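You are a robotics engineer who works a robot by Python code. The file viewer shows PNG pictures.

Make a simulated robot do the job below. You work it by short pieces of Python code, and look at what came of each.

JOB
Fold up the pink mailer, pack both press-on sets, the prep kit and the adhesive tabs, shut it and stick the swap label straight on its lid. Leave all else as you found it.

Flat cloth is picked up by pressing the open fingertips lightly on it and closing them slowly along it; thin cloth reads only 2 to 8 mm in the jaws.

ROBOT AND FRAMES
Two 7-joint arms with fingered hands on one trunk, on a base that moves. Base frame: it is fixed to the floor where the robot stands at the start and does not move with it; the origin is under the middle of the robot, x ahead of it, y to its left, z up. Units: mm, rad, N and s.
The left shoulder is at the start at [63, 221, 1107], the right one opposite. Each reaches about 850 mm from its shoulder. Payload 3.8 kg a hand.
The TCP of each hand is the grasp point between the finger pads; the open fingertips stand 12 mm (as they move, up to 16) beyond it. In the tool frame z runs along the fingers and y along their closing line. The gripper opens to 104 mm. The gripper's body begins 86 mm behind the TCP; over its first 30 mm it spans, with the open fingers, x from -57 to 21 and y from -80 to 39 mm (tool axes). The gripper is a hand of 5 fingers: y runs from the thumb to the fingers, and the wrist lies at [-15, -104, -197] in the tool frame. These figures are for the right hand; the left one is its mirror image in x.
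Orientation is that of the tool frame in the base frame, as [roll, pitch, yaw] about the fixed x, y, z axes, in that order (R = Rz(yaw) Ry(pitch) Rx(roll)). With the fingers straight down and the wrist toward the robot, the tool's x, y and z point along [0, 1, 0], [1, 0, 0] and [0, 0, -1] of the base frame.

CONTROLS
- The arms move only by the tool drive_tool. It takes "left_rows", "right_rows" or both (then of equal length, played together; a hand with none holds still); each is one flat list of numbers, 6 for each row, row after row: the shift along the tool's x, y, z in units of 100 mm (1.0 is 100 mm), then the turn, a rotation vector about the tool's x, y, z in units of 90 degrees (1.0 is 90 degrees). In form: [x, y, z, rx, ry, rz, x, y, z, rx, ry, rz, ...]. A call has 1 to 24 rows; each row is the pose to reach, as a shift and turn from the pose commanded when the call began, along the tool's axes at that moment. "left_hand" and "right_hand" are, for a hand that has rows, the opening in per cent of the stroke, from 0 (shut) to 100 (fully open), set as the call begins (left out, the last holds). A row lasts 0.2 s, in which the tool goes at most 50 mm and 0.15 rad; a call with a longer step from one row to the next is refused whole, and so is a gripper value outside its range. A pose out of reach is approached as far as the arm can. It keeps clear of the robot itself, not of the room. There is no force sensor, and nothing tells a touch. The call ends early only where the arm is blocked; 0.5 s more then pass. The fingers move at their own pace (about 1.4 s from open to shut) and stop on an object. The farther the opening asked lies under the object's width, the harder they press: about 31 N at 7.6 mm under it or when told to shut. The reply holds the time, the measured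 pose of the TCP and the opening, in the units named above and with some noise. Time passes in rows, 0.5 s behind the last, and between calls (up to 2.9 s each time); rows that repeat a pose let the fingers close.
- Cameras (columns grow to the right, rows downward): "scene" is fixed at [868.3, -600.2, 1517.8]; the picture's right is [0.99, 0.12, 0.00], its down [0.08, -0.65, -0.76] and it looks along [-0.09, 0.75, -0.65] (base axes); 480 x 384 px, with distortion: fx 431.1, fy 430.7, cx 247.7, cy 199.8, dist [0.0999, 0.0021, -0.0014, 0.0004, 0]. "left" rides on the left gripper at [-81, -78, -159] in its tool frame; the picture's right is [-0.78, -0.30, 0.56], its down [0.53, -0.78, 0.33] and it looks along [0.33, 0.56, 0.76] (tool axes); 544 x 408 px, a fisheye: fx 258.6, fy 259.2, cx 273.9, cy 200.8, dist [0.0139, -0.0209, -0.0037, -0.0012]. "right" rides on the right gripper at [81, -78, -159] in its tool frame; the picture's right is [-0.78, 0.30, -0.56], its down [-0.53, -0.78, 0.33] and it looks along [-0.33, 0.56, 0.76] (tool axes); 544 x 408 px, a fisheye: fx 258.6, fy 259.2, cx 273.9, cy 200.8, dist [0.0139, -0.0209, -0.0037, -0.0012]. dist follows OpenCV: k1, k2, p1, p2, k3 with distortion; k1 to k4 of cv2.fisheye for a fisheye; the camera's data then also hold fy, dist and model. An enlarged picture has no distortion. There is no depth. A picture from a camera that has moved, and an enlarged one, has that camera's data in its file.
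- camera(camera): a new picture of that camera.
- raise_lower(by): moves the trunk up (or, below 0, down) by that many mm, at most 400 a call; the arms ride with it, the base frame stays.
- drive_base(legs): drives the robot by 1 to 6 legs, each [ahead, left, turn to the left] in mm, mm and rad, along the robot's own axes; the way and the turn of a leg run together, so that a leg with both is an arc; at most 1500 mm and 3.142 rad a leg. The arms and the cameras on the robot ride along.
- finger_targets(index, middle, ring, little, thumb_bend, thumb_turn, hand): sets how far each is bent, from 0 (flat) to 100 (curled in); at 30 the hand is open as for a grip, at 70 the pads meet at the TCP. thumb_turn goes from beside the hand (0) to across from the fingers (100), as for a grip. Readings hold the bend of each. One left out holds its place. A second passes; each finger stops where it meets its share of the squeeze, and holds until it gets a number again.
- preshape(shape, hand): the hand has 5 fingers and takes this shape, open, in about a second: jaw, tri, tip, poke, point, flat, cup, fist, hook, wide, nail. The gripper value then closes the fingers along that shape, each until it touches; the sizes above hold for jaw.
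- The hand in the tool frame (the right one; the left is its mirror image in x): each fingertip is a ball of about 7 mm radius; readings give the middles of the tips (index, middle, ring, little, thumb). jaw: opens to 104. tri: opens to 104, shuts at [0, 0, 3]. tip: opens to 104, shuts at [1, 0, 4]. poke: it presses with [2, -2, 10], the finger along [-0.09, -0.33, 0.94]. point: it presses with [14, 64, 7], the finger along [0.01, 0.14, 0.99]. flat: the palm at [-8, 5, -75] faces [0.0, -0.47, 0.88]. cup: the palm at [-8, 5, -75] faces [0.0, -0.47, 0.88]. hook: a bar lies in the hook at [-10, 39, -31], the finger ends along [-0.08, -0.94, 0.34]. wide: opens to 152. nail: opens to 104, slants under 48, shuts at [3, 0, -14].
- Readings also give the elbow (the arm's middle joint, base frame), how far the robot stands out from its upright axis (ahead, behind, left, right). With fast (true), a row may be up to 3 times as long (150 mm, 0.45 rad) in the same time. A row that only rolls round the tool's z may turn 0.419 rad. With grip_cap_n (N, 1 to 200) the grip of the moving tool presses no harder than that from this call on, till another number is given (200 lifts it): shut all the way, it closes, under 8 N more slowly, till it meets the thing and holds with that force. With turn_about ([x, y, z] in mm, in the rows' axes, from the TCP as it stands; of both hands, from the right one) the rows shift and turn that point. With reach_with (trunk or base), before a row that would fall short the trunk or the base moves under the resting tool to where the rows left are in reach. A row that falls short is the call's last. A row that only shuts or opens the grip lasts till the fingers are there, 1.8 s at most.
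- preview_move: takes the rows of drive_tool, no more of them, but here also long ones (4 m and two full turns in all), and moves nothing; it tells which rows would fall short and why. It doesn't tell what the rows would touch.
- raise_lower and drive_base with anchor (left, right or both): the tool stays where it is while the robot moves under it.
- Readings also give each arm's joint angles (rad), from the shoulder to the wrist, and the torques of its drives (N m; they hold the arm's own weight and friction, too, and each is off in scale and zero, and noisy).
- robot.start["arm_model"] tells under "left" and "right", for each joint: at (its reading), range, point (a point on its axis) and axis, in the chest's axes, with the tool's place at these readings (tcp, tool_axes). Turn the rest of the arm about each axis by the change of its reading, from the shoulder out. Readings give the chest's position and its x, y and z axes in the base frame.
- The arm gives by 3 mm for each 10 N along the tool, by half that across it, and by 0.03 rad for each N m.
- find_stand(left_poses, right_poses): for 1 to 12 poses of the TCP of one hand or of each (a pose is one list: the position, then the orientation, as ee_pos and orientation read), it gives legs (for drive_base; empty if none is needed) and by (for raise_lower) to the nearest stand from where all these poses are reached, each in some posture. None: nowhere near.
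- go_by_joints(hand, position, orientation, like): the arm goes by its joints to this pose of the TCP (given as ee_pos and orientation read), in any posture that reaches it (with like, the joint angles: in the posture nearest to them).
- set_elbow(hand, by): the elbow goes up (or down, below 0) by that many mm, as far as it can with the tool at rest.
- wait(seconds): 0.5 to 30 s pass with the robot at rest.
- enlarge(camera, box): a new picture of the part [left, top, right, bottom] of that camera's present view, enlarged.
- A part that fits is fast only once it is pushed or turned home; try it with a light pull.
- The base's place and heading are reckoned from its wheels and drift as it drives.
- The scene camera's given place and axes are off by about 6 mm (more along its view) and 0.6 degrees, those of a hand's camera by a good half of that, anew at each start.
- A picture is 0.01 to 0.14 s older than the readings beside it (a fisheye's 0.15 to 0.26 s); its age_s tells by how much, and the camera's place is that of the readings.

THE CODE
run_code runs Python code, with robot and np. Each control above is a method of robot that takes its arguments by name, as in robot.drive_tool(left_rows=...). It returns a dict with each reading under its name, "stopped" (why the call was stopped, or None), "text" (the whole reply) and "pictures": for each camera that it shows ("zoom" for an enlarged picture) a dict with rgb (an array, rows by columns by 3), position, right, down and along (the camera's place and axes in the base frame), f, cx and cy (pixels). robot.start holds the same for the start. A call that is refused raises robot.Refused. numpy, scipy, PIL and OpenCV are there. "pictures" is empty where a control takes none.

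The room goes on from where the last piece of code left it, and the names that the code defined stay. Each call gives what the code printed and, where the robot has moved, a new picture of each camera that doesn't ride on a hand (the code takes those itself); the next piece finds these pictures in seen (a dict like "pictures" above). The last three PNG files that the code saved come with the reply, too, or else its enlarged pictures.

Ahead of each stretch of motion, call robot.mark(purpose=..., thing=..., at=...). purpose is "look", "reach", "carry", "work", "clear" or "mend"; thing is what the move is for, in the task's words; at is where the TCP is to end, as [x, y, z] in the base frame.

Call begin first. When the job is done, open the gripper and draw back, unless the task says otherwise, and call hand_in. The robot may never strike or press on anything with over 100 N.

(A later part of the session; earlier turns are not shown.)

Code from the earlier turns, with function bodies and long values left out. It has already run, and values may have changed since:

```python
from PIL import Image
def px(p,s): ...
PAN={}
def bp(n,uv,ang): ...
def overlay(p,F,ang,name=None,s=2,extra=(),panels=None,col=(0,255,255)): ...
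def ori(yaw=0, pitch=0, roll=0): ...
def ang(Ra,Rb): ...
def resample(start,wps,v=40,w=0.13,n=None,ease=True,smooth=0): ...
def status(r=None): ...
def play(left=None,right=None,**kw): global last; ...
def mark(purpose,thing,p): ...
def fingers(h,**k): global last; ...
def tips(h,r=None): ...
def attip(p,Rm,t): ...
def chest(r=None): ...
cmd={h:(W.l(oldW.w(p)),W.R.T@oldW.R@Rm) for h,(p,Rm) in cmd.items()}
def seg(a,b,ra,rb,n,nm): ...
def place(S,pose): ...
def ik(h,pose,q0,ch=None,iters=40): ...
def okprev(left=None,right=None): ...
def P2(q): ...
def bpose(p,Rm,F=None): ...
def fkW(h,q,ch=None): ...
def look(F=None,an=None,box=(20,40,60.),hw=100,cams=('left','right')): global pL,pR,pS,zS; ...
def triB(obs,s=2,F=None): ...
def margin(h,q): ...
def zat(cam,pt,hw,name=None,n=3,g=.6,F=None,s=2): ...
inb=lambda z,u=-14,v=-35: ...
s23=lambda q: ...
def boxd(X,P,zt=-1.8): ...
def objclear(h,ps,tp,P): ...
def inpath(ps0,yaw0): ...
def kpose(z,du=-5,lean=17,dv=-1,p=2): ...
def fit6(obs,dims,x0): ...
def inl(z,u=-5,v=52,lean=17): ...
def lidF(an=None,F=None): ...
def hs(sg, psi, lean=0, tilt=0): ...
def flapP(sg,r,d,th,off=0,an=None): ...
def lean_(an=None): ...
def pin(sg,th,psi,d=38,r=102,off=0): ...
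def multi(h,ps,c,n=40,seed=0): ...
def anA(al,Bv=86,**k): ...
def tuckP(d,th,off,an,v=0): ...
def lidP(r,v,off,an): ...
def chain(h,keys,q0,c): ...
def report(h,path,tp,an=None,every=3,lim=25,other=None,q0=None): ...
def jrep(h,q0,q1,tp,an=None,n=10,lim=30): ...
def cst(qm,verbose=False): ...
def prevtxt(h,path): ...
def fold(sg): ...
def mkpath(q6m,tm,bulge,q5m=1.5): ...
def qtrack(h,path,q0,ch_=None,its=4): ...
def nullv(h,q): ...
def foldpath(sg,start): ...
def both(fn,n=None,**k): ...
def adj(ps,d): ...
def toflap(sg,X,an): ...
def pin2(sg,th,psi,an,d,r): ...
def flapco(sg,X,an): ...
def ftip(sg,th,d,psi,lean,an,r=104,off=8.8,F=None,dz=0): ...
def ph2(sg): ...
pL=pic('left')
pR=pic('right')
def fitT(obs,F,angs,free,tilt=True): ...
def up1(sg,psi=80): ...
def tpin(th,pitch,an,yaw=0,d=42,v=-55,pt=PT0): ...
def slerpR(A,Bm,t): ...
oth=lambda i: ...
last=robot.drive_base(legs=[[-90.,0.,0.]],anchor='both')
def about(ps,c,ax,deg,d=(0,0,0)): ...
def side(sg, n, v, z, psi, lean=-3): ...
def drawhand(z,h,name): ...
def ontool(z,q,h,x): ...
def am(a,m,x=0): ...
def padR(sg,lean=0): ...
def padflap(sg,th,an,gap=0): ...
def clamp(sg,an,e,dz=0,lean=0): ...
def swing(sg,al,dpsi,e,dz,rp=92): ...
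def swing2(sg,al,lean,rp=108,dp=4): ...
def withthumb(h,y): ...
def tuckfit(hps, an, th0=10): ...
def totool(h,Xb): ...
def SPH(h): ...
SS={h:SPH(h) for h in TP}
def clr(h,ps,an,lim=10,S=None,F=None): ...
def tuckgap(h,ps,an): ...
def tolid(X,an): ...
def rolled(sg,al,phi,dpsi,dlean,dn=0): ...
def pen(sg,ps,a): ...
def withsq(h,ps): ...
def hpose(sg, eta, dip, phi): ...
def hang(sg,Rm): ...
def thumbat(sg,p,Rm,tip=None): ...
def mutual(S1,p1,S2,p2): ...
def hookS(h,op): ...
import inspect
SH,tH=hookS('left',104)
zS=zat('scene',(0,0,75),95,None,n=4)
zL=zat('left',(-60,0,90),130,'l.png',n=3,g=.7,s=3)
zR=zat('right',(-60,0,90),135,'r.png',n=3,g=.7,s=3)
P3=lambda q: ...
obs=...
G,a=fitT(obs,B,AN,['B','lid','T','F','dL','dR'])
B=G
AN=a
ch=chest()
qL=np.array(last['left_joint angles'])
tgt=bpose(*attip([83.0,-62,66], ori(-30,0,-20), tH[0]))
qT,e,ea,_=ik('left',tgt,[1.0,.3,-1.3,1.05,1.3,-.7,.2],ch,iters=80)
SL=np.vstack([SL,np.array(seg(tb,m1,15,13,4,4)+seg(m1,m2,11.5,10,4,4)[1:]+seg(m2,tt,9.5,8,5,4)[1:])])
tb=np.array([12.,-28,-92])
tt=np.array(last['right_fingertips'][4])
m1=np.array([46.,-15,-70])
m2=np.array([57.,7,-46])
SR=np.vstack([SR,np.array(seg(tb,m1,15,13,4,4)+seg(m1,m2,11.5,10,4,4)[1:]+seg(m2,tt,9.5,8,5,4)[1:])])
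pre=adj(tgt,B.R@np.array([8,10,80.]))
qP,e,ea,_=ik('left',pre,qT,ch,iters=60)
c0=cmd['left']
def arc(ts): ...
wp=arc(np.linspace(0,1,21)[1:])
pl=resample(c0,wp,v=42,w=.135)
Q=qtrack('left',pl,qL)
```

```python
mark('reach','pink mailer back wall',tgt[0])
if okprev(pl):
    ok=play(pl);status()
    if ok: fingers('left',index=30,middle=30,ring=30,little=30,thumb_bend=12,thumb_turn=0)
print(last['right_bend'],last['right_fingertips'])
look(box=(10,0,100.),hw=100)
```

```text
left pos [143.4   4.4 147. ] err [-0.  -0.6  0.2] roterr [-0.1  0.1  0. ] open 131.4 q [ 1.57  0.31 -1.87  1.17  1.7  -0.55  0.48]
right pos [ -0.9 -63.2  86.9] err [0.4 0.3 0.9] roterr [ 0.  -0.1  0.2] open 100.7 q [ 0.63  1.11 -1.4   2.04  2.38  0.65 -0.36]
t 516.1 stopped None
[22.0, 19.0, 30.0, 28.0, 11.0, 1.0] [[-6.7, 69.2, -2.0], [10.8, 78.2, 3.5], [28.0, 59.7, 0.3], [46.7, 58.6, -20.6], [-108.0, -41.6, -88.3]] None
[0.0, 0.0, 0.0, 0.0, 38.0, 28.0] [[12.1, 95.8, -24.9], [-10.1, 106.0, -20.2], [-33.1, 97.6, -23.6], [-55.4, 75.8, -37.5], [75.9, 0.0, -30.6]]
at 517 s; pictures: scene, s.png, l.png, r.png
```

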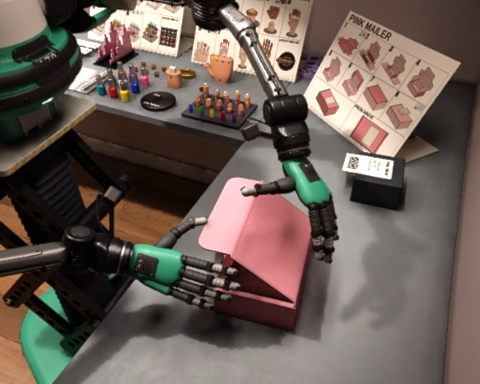

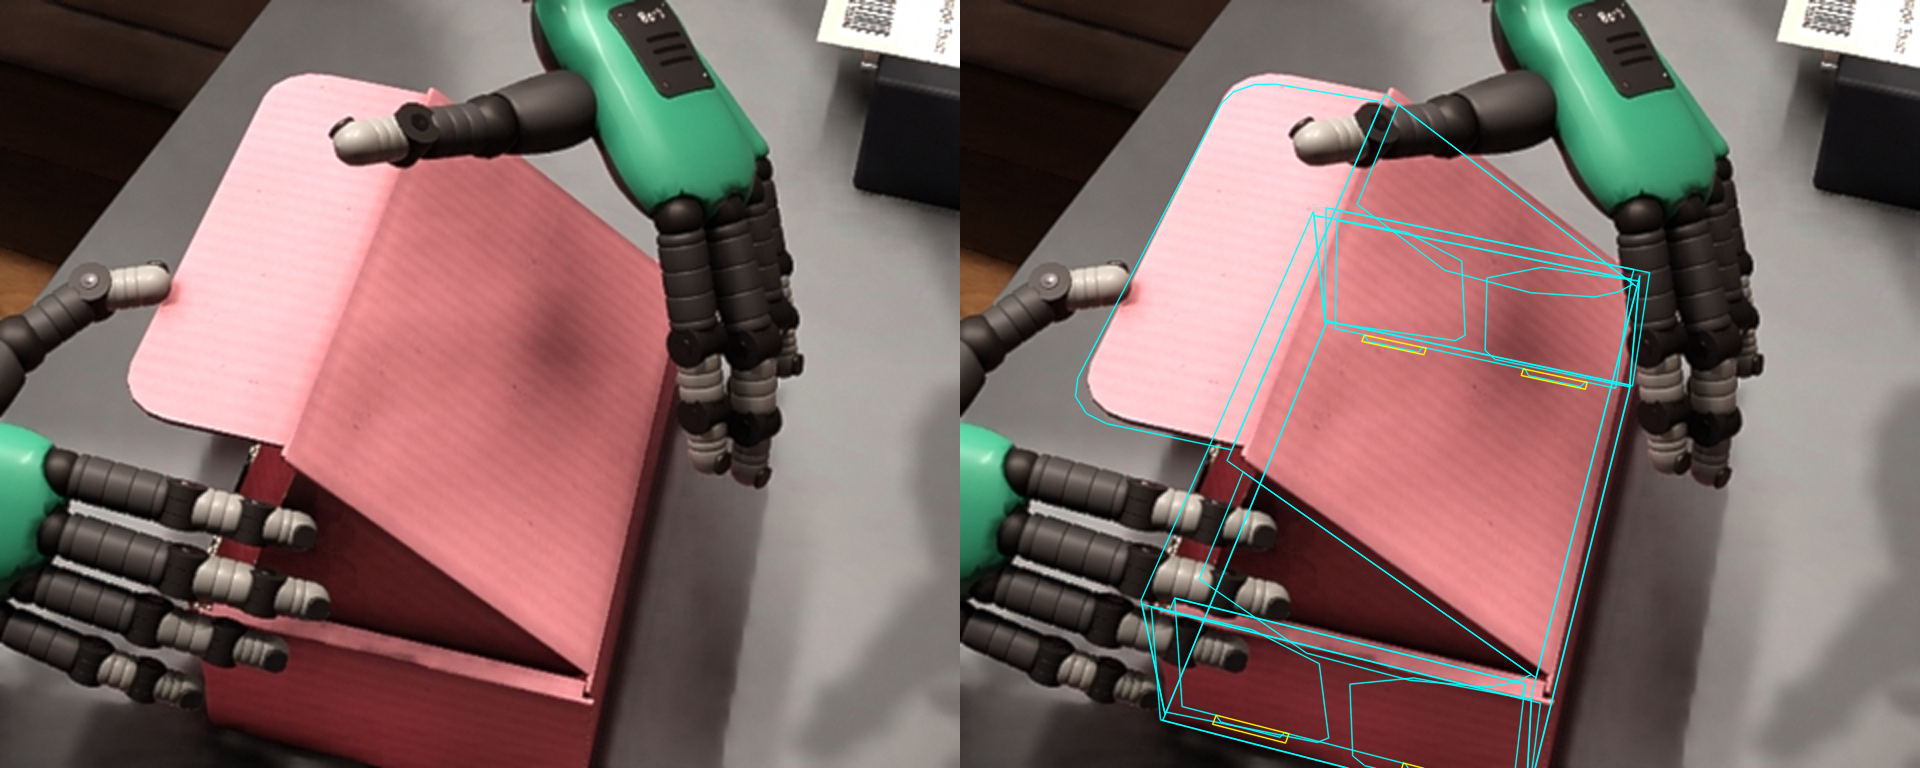

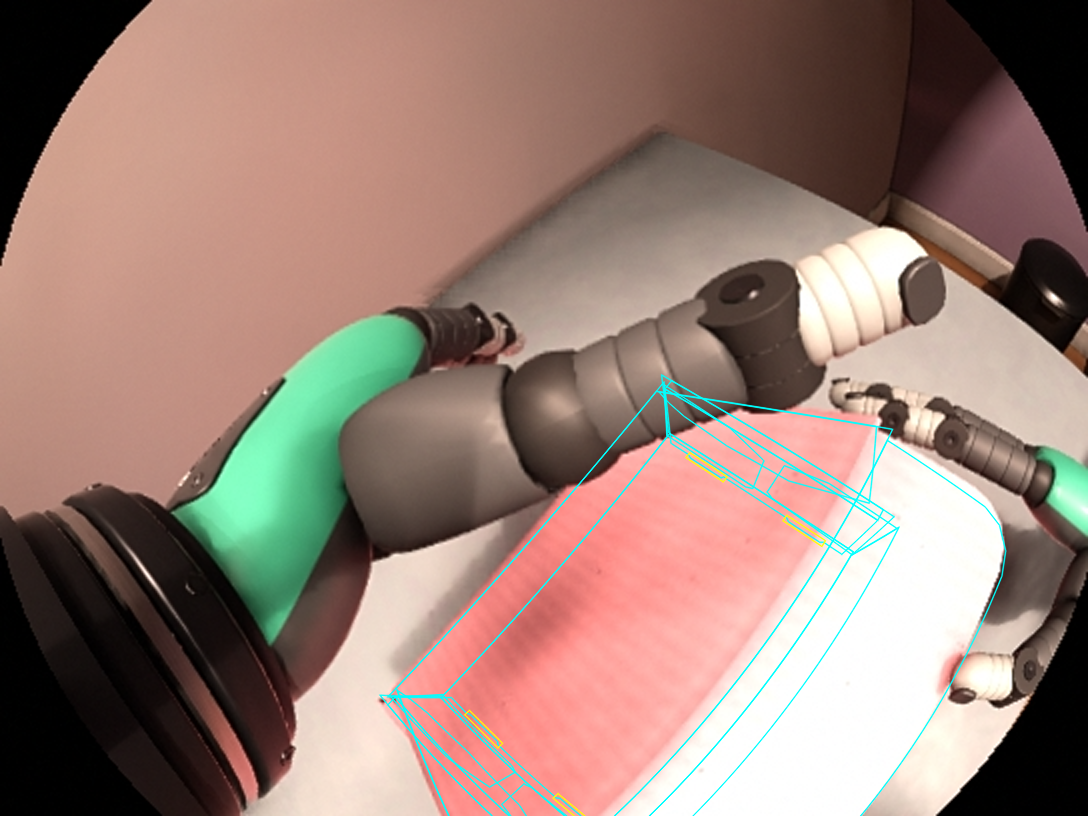

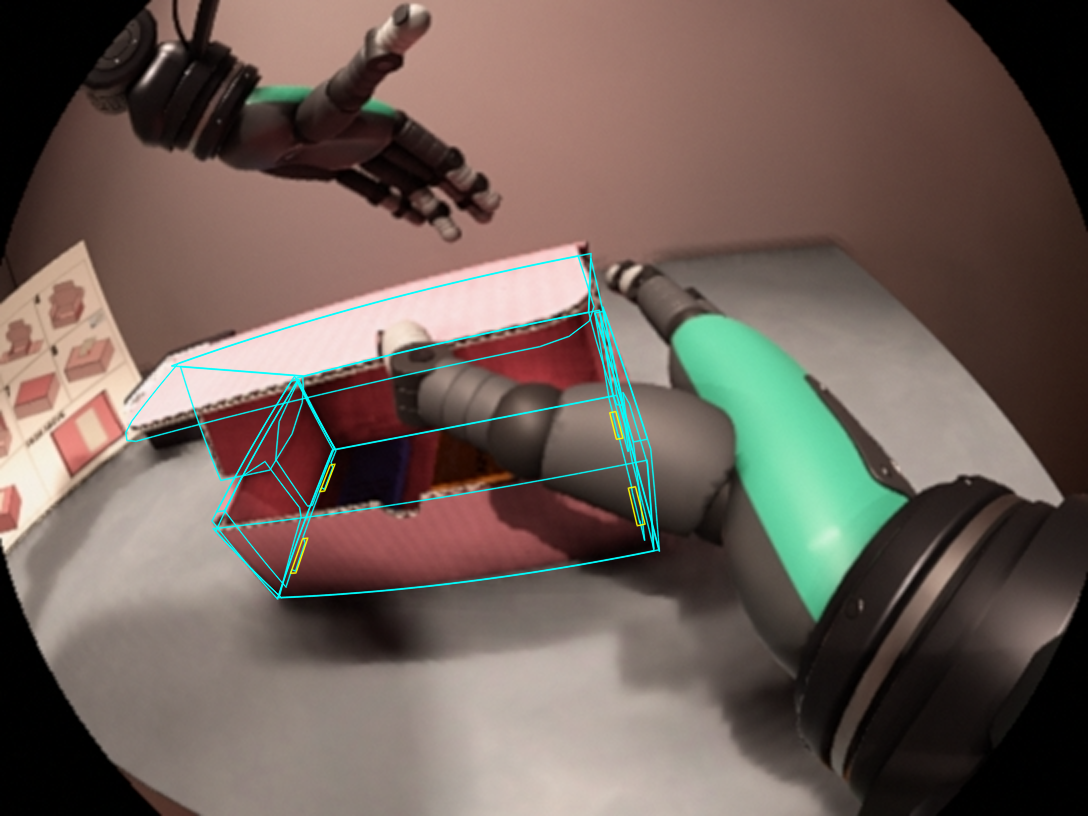

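```python
obs2=[(zS,'lid',(292.3,-108,-1.8),P2((285,457))),(zS,'lid',(292.3,108,-1.8),P2((433,88))),(zS,'lid',(148.3,-108,-1.8),P2((587,675))),(zS,'oR',(75.5,-192.4,-1.8),P2((592,703))),(zS,'T',(340,-102.7,-1.8),P2((163,415))),(zS,'T',(340,102.7,-1.8),P2((305,73))),
(pR,'lid',(292.3,-108,-1.8),P2((587,243))),(pR,'F',(-147.5,115.7,-1.8),P2((215,527))),(pR,'F',(-74.5,115.7,-1.8),P2((279,598))),(pR,'F',(-147.5,0,-.9),P2((400,503))),(pR,'dL',(262.9,171.1,-.9),P2((220,478))),
(pL,'oL',(75.5,192.4,-1.8),P2((381,697))),(pL,'lid',(292.3,-108,-1.8),P2((878,418)))]
G,a=fitT(obs2,B,AN,['B','lid','T'],tilt=False)
B=G;AN=a
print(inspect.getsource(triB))
print('tabs corner',triB(zL,P3((395,712)),zR,P3((1215,770))))
tgt=bpose(*attip([84.5,-58,66], ori(-30,0,-20), tH[0]))
for al in (35,40,45,50): print(al,clr('left',tgt,anA(al,AN['B'],T=26),25,SH))
print(B.l(np.array(last['left_fingertips'])@tgt[1].T+tgt[0]).round().tolist(), B.l(tgt[0]+tgt[1]@np.array([[-81,-78,-159.],[15,-104,-197]]).T.T[0][None].T.ravel()[None].T.ravel()) if False else '')
print(B.l(np.array([[-81,-78,-159.],[15,-104,-197]])@tgt[1].T+tgt[0]).round().tolist())
print(B.l(tips('right')).round().tolist())
```

```text
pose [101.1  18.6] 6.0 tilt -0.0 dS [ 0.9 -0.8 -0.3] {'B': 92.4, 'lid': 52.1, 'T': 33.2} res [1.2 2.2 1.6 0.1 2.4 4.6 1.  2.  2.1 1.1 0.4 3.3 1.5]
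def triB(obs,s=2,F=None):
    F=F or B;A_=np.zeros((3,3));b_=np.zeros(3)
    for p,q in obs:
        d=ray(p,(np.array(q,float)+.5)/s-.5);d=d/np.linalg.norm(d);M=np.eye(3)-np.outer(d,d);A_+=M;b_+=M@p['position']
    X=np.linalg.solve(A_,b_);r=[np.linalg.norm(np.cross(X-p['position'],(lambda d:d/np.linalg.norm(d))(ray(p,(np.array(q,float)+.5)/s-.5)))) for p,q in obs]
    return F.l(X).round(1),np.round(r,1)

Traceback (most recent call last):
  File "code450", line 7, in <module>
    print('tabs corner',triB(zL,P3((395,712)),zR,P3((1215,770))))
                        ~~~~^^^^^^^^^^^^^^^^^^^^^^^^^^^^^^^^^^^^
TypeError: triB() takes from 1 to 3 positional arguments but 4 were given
at 517 s; pictures: none, as the robot has not moved
```

```python
print('tabs corner',triB([(zL,(395,712)),(zR,(1215,770))],3))
tgt=bpose(*attip([84.5,-58,66], ori(-30,0,-20), tH[0]))
for al in (35,40,45,50): print(al,clr('left',tgt,anA(al,AN['B'],T=26),25,SH))
print(B.l(np.array(last['left_fingertips'])@tgt[1].T+tgt[0]).round().tolist())
print(B.l(np.array([[-81,-78,-159.],[15,-104,-197]])@tgt[1].T+tgt[0]).round().tolist())
print(B.l(tips('right')).round().tolist(), lidF(AN)[0])
from PIL import ImageDraw
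def side(items,an,name='c.png',F=None,ax=(0,2),sc=2.2,org=(-330,330)):
    F=F or B;im=Image.new('RGB',(1100,800),'white');d=ImageDraw.Draw(im)
    f=lambda X:((X[ax[0]]-org[0])*sc,(org[1]-X[ax[1]])*sc)
    for n in PAN:
        P=bp(n,PAN[n]['poly'][:,:2],an);d.line([f(p) for p in P]+[f(P[0])],fill='red',width=2)
    for S,ps,col in items:
        for X,r in zip(F.l(place(S,ps)),S[:,3]):
            c=f(X);d.ellipse([c[0]-r*sc,c[1]-r*sc,c[0]+r*sc,c[1]+r*sc],outline=col)
    im.save(name)
side([(SH,tgt,'blue'),(SR,cmd['right'],'green')],AN)
side([(SH,tgt,'blue'),(SR,cmd['right'],'green')],AN,'d.png',ax=(0,1),org=(-330,170))
```

```text
tabs corner (array([-32.5,   4.3,  29.9]), array([0.8, 0.8]))
35 B/ind:2 lid/ind:2 B/mid:11 lid/mid:16 B/rin:20 lid/thu:21 T/thu:21 lid/rin:23
40 B/ind:2 lid/ind:2 lid/thu:9 T/thu:9 B/mid:11 lid/mid:16 lid/wri:18 B/rin:20 T/wri:21 lid/rin:23
45 T/thu:-3 lid/thu:-3 B/ind:2 lid/ind:2 lid/wri:7 T/wri:9 B/mid:11 lid/mid:16 lid/pal:18 B/rin:20 dL/wri:21 lid/rin:23
50 lid/thu:-10 lid/wri:-4 T/wri:-4 T/thu:-4 B/ind:2 lid/ind:2 lid/pal:8 B/mid:11 dL/wri:12 lid/mid:15 B/rin:20 lid/rin:23 T/pal:23
[[94.0, -62.0, 71.0], [109.0, -54.0, 60.0], [102.0, -30.0, 57.0], [113.0, -8.0, 70.0], [-35.0, -64.0, 187.0]]
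[[-41.0, -3.0, 244.0], [-12.0, 100.0, 247.0]]
[[-38.0, -119.0, 135.0], [-28.0, -135.0, 118.0], [-39.0, -148.0, 100.0], [-67.0, -162.0, 86.0], [-119.0, -42.0, 163.0]] [71.98894089  0.         74.46998923]
at 517 s; pictures: c.png, d.png
```

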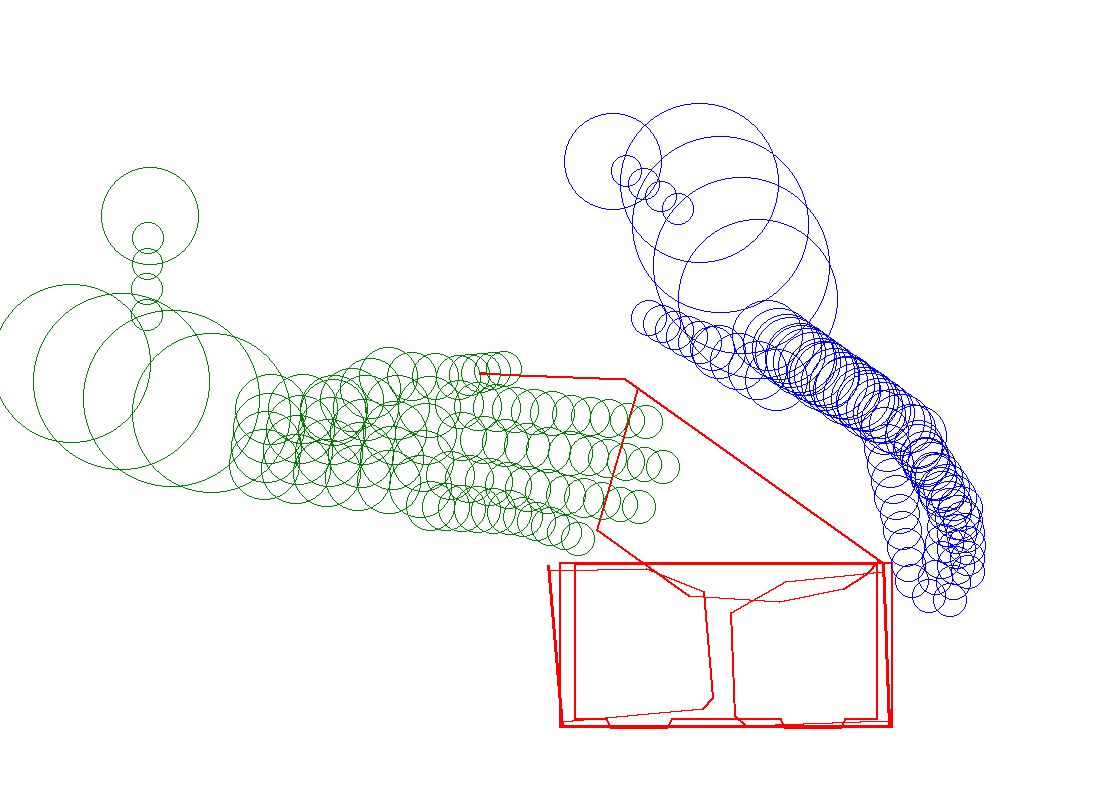

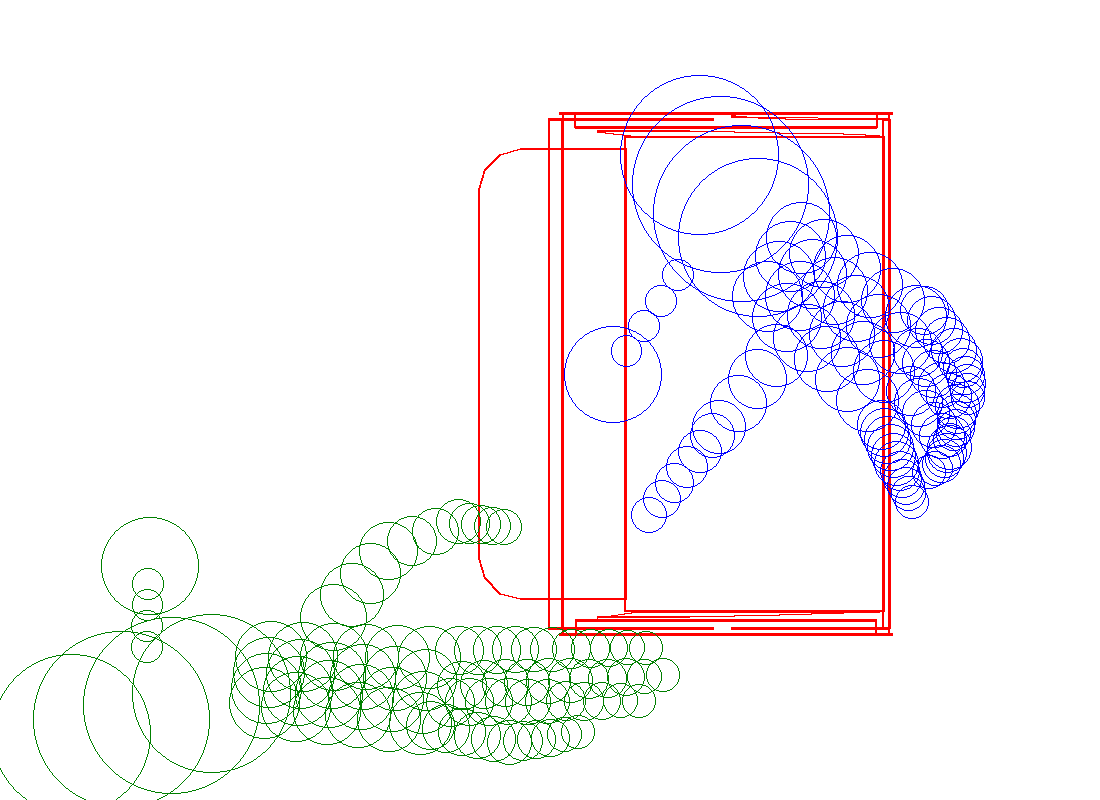

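```python
ch=chest();qL=np.array(last['left_joint angles']);qR=np.array(last['right_joint angles'])
tgt=bpose(*attip([83.5,-14,66], ori(-30,0,-20), tH[0]))
pl=resample(cmd['left'],[adj(tgt,B.R@np.array([6,-8,30.])),adj(tgt,B.R@np.array([2,0,8.])),tgt],v=28,w=.1)
for p,q in zip(pl,qtrack('left',pl,qL)): print(B.l(p[0][None])[0].round(),q.round(2),clr('left',p,AN,12,SH))
# flat right hand, thumb aside
tF=np.array(last['right_fingertips'],float)
SF=SS['right'][SS['right'][:,4]!=4];b_=np.array([12,-28,-92.]);e_=np.array([108,-42,-87.])
SF=np.vstack([SF,np.array(seg(b_,b_+(e_-b_)*.45,14,12,4,4)+seg(b_+(e_-b_)*.5,e_,10,8,6,4))])
def midat(p,Rm): return bpose(*attip(p,Rm,tF[1]))
for yaw,pit,rol in [(0,0,0),(15,0,0),(15,10,0),(25,10,0),(15,10,-15),(20,15,-10),(10,15,-20)]:
    Rm=ori(yaw,pit,rol)
    a0=midat(tuckP(56,30,16,AN),Rm);mid=(cmd['right'][0]+B.R@np.array([-70,5,25.]),slerpR(cmd['right'][1],a0[1],.3))
    path=resample(cmd['right'],[mid,a0,midat([-65,0,123],Rm),midat([-72,0,84],Rm),midat([-85,0,125],Rm),midat([-55,0,130],Rm),midat([-55,0,82],Rm)])
    Q=qtrack('right',path,qR);print((yaw,pit,rol),len(path),round(np.degrees(ang(cmd['right'][1],a0[1]))),'margin',min(margin('right',q) for q in Q).round(2),Q[-1].round(2),fkW('right',Q[-1],ch)[1][3].round(),(tF@Rm.T-tF[1]@Rm.T)[:4].round().tolist())
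```

```text
[ 41.  -6. 127.] [ 1.54  0.33 -1.88  1.16  1.7  -0.52  0.45] 
[ 42.   6. 108.] [ 1.51  0.35 -1.89  1.15  1.7  -0.49  0.43] 
[41. 16. 88.] [ 1.47  0.36 -1.89  1.14  1.7  -0.46  0.41] 
[36. 21. 67.] [ 1.44  0.36 -1.9   1.13  1.69 -0.42  0.39] B/ind:1 lid/ind:2 B/mid:10
(0, 0, 0) 15 57 margin -0.77 [ 1.05  0.68 -1.61  2.09  3.48  1.36 -1.67] [-220. -334.  312.] [[-10.0, 22.0, 5.0], [0.0, 0.0, 0.0], [-8.0, -23.0, 3.0], [-30.0, -45.0, 17.0]]
(15, 0, 0) 16 63 margin -0.86 [ 1.13  0.85 -1.66  2.13  3.57  1.07 -1.92] [-239. -373.  341.] [[-16.0, 19.0, 5.0], [0.0, 0.0, 0.0], [-2.0, -24.0, 3.0], [-17.0, -52.0, 17.0]]
(15, 10, 0) 16 58 margin -0.51 [ 0.98  0.88 -1.65  2.13  3.21  0.99 -1.78] [-260. -379.  318.] [[-16.0, 19.0, 3.0], [0.0, 0.0, 0.0], [-3.0, -25.0, 2.0], [-20.0, -52.0, 12.0]]
(25, 10, 0) 16 63 margin -0.61 [ 1.05  0.98 -1.69  2.11  3.31  0.75 -1.95] [-269. -398.  340.] [[-19.0, 16.0, 3.0], [0.0, 0.0, 0.0], [2.0, -25.0, 2.0], [-11.0, -55.0, 12.0]]
(15, 10, -15) 18 71 margin -0.43 [ 0.98  0.77 -1.69  2.11  3.14  1.25 -1.91] [-244. -355.  305.] [[-16.0, 19.0, -3.0], [0.0, 0.0, 0.0], [-3.0, -23.0, 8.0], [-21.0, -48.0, 23.0]]
(20, 15, -10) 17 67 margin -0.3 [ 0.93  0.89 -1.68  2.11  3.01  0.99 -1.86] [-267. -380.  311.] [[-18.0, 17.0, -2.0], [-0.0, 0.0, 0.0], [-1.0, -24.0, 5.0], [-17.0, -52.0, 17.0]]
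(10, 15, -20) 18 73 margin -0.22 [ 0.91  0.69 -1.7   2.06  2.97  1.38 -1.87] [-244. -336.  283.] [[-15.0, 19.0, -6.0], [0.0, 0.0, 0.0], [-5.0, -22.0, 9.0], [-26.0, -45.0, 24.0]]
at 517 s; pictures: none, as the robot has not moved
```

```python
print(hang(-1,cmd['right'][1]))
multi('right',midat([-72,0,100],ori(15,10,0)),ch)
for eta,dip,phi in [(0,30,45),(10,30,45),(10,30,60),(20,30,60),(10,25,70),(20,25,70),(25,20,75),(30,20,80),(20,15,85)]:
    Rm=B.R.T@hpose(-1,eta,dip,phi)
    a0=midat(tuckP(56,30,16,AN),Rm);mid=(cmd['right'][0]+B.R@np.array([-70,5,25.]),slerpR(cmd['right'][1],a0[1],.3))
    path=resample(cmd['right'],[mid,a0,midat([-65,0,123],Rm),midat([-72,0,84],Rm),midat([-85,0,125],Rm),midat([-55,0,130],Rm),midat([-55,0,82],Rm)])
    Q=qtrack('right',path,qR);print((eta,dip,phi),len(path),round(np.degrees(ang(cmd['right'][1],a0[1]))),'margin',min(margin('right',q) for q in Q).round(2),Q[-1].round(2),fkW('right',Q[-1],ch)[1][3].round(),(tF@Rm.T-tF[1]@Rm.T)[:4].round().tolist())
```

```text
[ 5.3 10.7 38.9]
  m0.29 [-0.01  0.54 -0.62  2.22  0.03 -1.08  0.52] [-418. -311.  185.]
  m0.29 [-0.29 -0.01 -0.3   2.22 -0.03 -1.08 -0.11] [-499. -166.  160.]
  m0.29 [ 0.75  0.92 -1.41  2.22  0.07 -1.05  1.21] [-292. -387.  294.]
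(0, 30, 45) 13 20 margin -0.31 [ 0.76  0.68 -1.47  2.08  3.05  1.16 -0.92] [-264. -334.  261.] [[-3.0, 18.0, 17.0], [0.0, 0.0, -0.0], [-17.0, -14.0, -11.0], [-48.0, -28.0, -14.0]]
(10, 30, 45) 13 21 margin -0.4 [ 0.81  0.82 -1.5   2.12  3.13  0.94 -1.02] [-272. -366.  286.] [[-6.0, 17.0, 17.0], [0.0, 0.0, -0.0], [-14.0, -17.0, -11.0], [-42.0, -36.0, -14.0]]
(10, 30, 60) 12 30 margin -0.44 [ 0.86  0.82 -1.55  2.12  3.16  0.99 -1.26] [-265. -367.  294.] [[-9.0, 20.0, 13.0], [0.0, 0.0, 0.0], [-11.0, -21.0, -8.0], [-37.0, -43.0, -7.0]]
(20, 30, 60) 13 35 margin -0.55 [ 0.93  0.94 -1.59  2.12  3.26  0.76 -1.41] [-274. -390.  319.] [[-12.0, 18.0, 13.0], [0.0, 0.0, 0.0], [-7.0, -22.0, -8.0], [-29.0, -49.0, -7.0]]
(10, 25, 70) 13 36 margin -0.27 [ 0.83  0.82 -1.58  2.1   3.    1.   -1.34] [-272. -367.  288.] [[-11.0, 20.0, 9.0], [0.0, 0.0, 0.0], [-8.0, -22.0, -6.0], [-32.0, -47.0, -5.0]]
(20, 25, 70) 13 41 margin -0.36 [ 0.88  0.94 -1.61  2.1   3.06  0.74 -1.46] [-281. -391.  312.] [[-15.0, 18.0, 9.0], [0.0, -0.0, 0.0], [-4.0, -24.0, -6.0], [-24.0, -52.0, -5.0]]
(25, 20, 75) 14 46 margin -0.2 [ 0.85  0.98 -1.61  2.04  2.88  0.59 -1.46] [-292. -399.  313.] [[-18.0, 16.0, 6.0], [0.0, 0.0, 0.0], [-1.0, -24.0, -5.0], [-17.0, -54.0, -5.0]]
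(30, 20, 80) 15 54 margin -0.26 [ 0.89  1.01 -1.63  2.02  2.92  0.47 -1.59] [-293. -405.  324.] [[-20.0, 14.0, 5.0], [0.0, 0.0, 0.0], [2.0, -24.0, -3.0], [-10.0, -56.0, -1.0]]
(20, 15, 85) 15 51 margin 0.03 [ 0.77  0.92 -1.61  2.01  2.65  0.74 -1.44] [-294. -387.  293.] [[-18.0, 17.0, 2.0], [0.0, 0.0, 0.0], [-1.0, -25.0, -2.0], [-18.0, -54.0, -1.0]]
at 517 s; pictures: none, as the robot has not moved
```

```python
def rpath(Rm,v=-8):
    a0=midat(tuckP(57,30,17,AN,v),Rm)
    t0=B.l((cmd['right'][0]+cmd['right'][1]@tF[1])[None])[0];R0=B.R.T@cmd['right'][1]
    w1=midat(t0+[-30,-6,30],slerpR(R0,Rm,.3));w2=midat([-85,-135,178],slerpR(R0,Rm,.65));w3=midat([-100,-75,185],slerpR(R0,Rm,.92))
    return resample(cmd['right'],[w1,w2,w3,a0],v=32,w=.12,smooth=1)
for eta,dip,phi in [(15,10,85),(10,10,85),(10,12,80),(5,12,85)]:
    Rm=B.R.T@hpose(-1,eta,dip,phi);pr=rpath(Rm)
    path=pr+resample(pr[-1],[midat([-65,-8,123],Rm),midat([-72,-8,84],Rm),midat([-85,-8,125],Rm),midat([-50,-8,130],Rm),midat([-50,-8,75],Rm)])
    Q=qtrack('right',path,qR);print((eta,dip,phi),len(pr),'margin',min(margin('right',q) for q in Q).round(2),Q[len(pr)].round(2),Q[-1].round(2),okprev(right=path))
RP=B.R.T@hpose(-1,10,11,85);pr=rpath(RP)
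for p in pr: print(B.l((p[0]+p[1]@tF[1])[None])[0].round(),clr('right',p,{**AN,'T':26},16,SF),round(mutual(SF,p,SH,tgt)))
side([(SH,tgt,'blue'),(SF,pr[-1],'green'),(SF,midat([-74,-8,84],RP),'orange')],anA(22,AN['B'],T=103),org=(-380,330))
```

```text
(15, 10, 85) 10 margin 0.12 [ 0.74  1.02 -1.58  2.29  2.61  0.97 -1.47] [ 0.68  0.85 -1.58  1.93  2.45  0.82 -1.3 ] True
(10, 10, 85) 10 margin 0.12 [ 0.73  0.94 -1.59  2.28  2.61  1.11 -1.47] [ 0.68  0.79 -1.6   1.92  2.48  0.96 -1.3 ] True
(10, 12, 80) 9 margin 0.1 [ 0.75  0.95 -1.58  2.3   2.68  1.1  -1.41] [ 0.69  0.8  -1.59  1.95  2.54  0.94 -1.26] True
(5, 12, 85) 10 margin 0.09 [ 0.75  0.86 -1.59  2.29  2.68  1.27 -1.48] [ 0.7   0.74 -1.61  1.94  2.57  1.09 -1.33] True
[ -38. -138.  125.] dR/ind:9 lid/ind:12 98
[ -49. -139.  138.] lid/ind:13 T/ind:15 96
[ -61. -140.  151.] T/ind:14 96
[ -71. -139.  163.] T/ind:15 96
[ -81. -132.  173.] T/ind:15 94
[ -89. -115.  180.] T/mid:12 T/ind:15 84
[-96. -86. 183.] T/rin:6 T/mid:9 T/ind:15 70
[-99. -56. 184.] T/rin:3 T/mid:9 T/ind:14 57
[-100.  -29.  182.] T/rin:2 T/mid:7 T/lit:10 T/ind:12 49
[-100.   -8.  181.] T/rin:1 T/mid:6 T/lit:10 T/ind:10 49
at 517 s; pictures: scene, c.png
```

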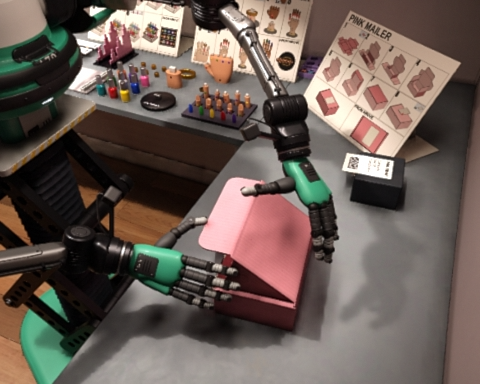

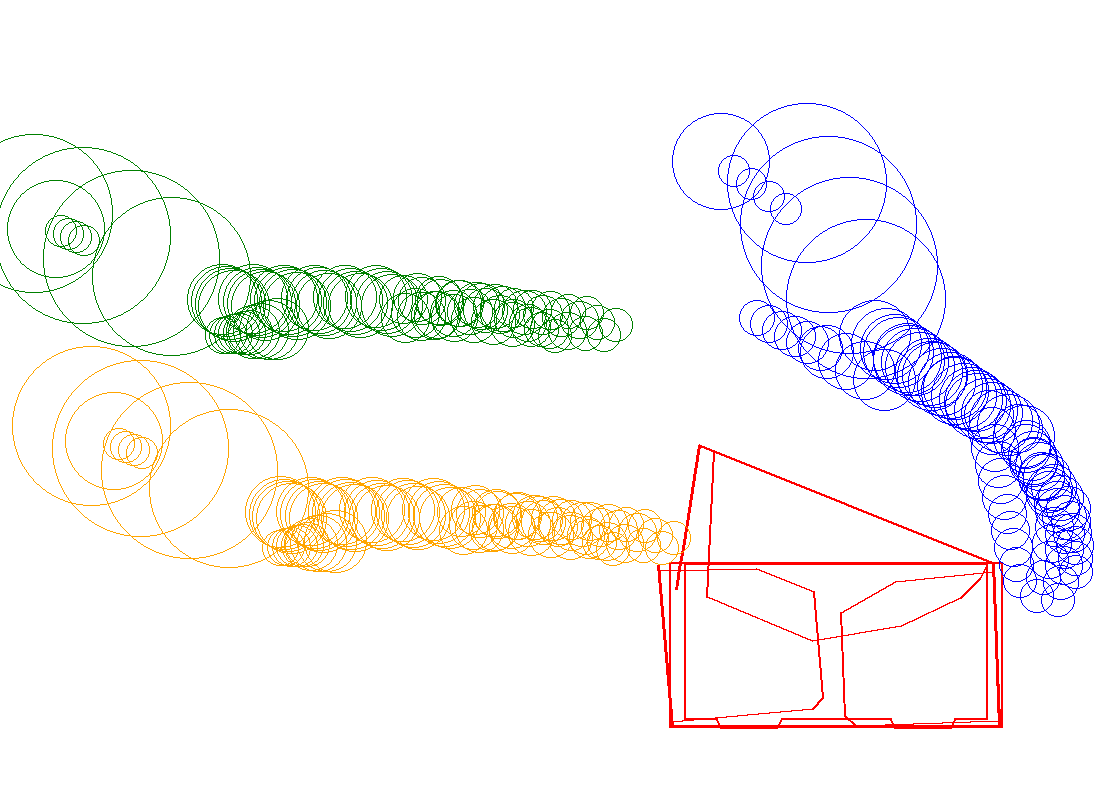

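```python
mark('reach','pink mailer back wall',tgt[0])
if okprev(pl):
    ok=play(pl);status();print(last['left_bend'],last['right_bend'],B.l(tips('left')).round().tolist())
    if ok:
        mark('clear','pink mailer tuck flap',cmd['right'][0])
        fingers('right',thumb_bend=12,thumb_turn=0)
look(box=(10,0,100.),hw=100)
```

```text
left pos [133.   43.2  65.9] err [-1.9 -0.1 -0.9] roterr [-0.2  0.1 -0.3] open 154.1 q [ 1.46  0.36 -1.93  1.14  1.72 -0.41  0.39]
right pos [ -1.  -63.2  86.8] err [0.3 0.3 0.8] roterr [ 0.  -0.1  0.2] open 100.7 q [ 0.63  1.11 -1.4   2.05  2.38  0.65 -0.36]
t 518.7 stopped None
[31.0, 30.0, 30.0, 30.0, 11.0, 1.0] [0.0, 0.0, 0.0, 0.0, 38.0, 28.0] [[81.0, -14.0, 65.0], [90.0, -2.0, 58.0], [98.0, 14.0, 56.0], [109.0, 37.0, 68.0], [-37.0, -19.0, 186.0]]
[0.0, 0.0, 0.0, 0.0, 25.0, 0.0] [[12.1, 95.8, -24.9], [-10.1, 106.0, -20.2], [-33.1, 97.6, -23.6], [-55.4, 75.8, -37.5], [108.4, -37.5, -84.9]] None
at 520 s; pictures: scene, s.png, l.png, r.png
```

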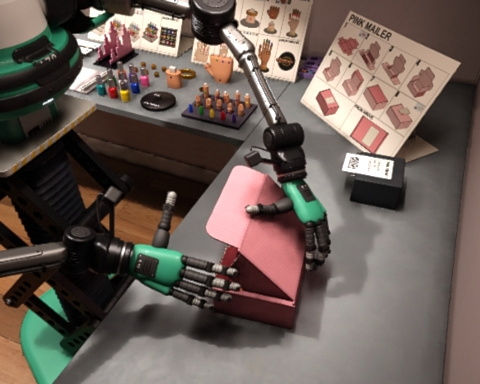

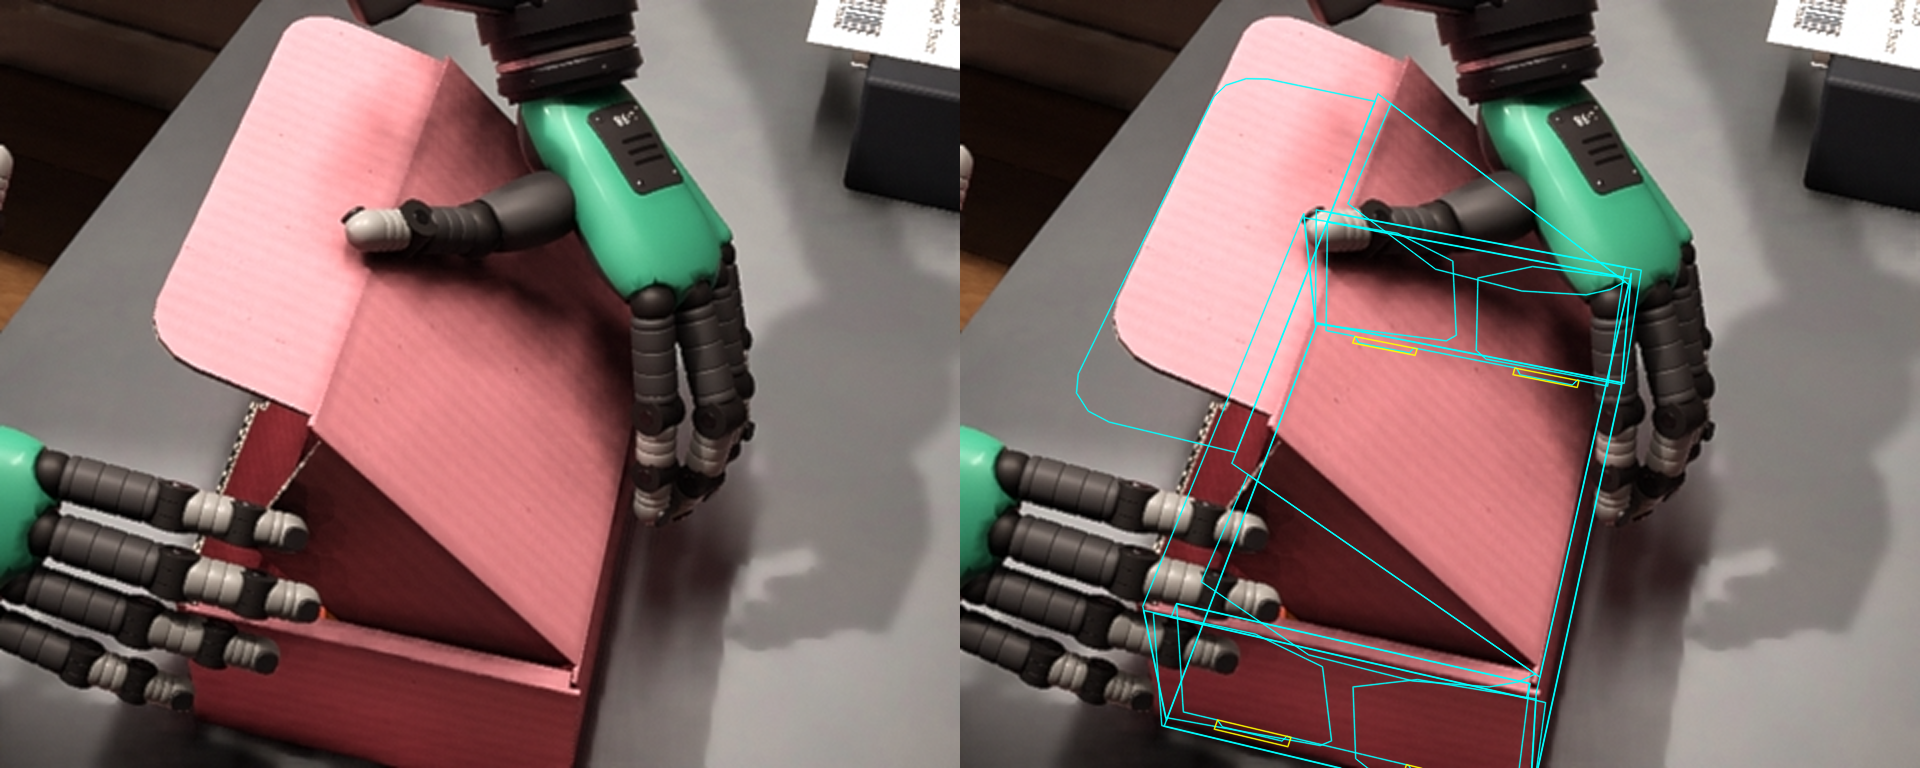

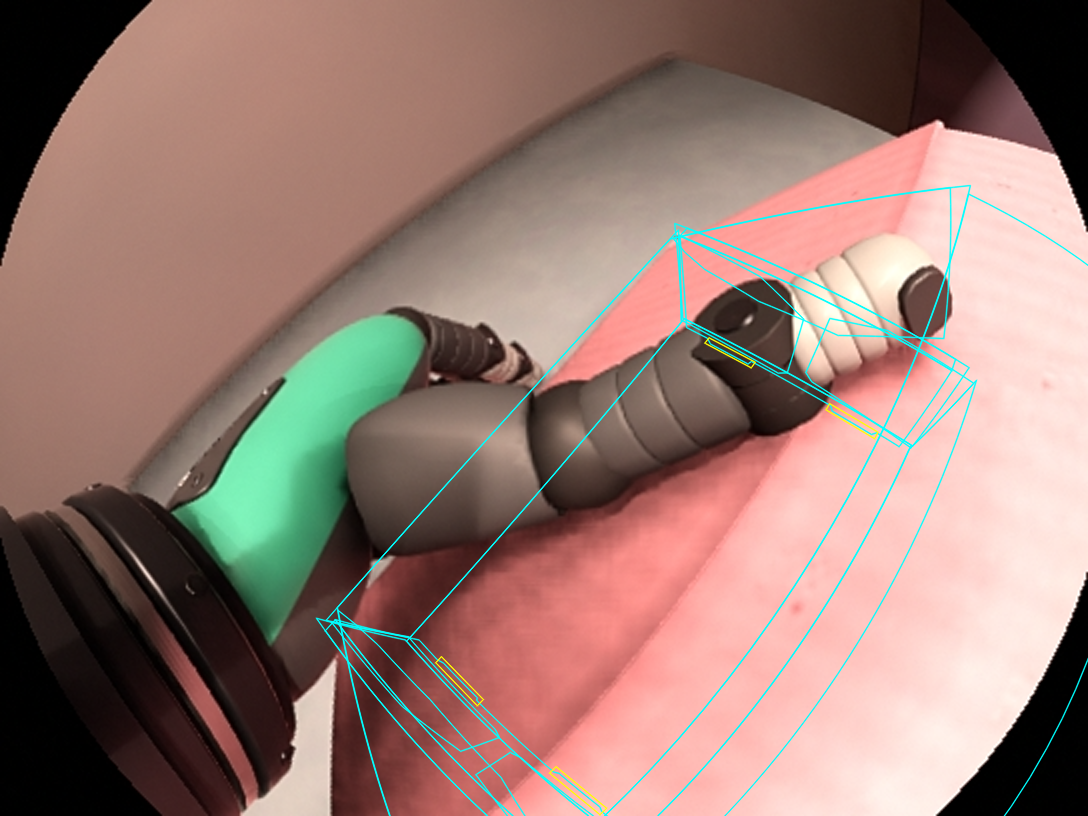

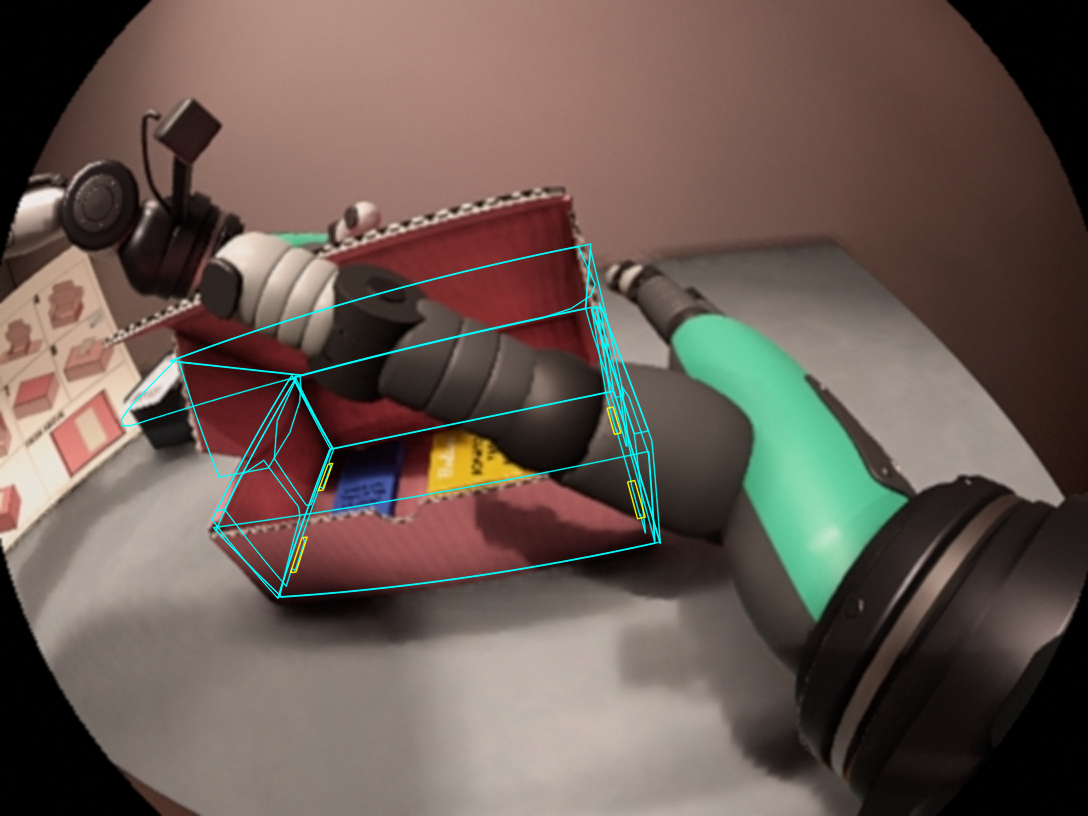

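```python
zS=zat('scene',(10,-110,90),45,'s.png',n=4,g=.55,s=3)
zR=zat('right',(-10,105,100),50,'r.png',n=4,g=.6,s=2)
zR2=zat('right',(-10,-108,110),50,'r2.png',n=4,g=.6,s=2)
```

```text
at 520 s; pictures: s.png, r.png, r2.png
```

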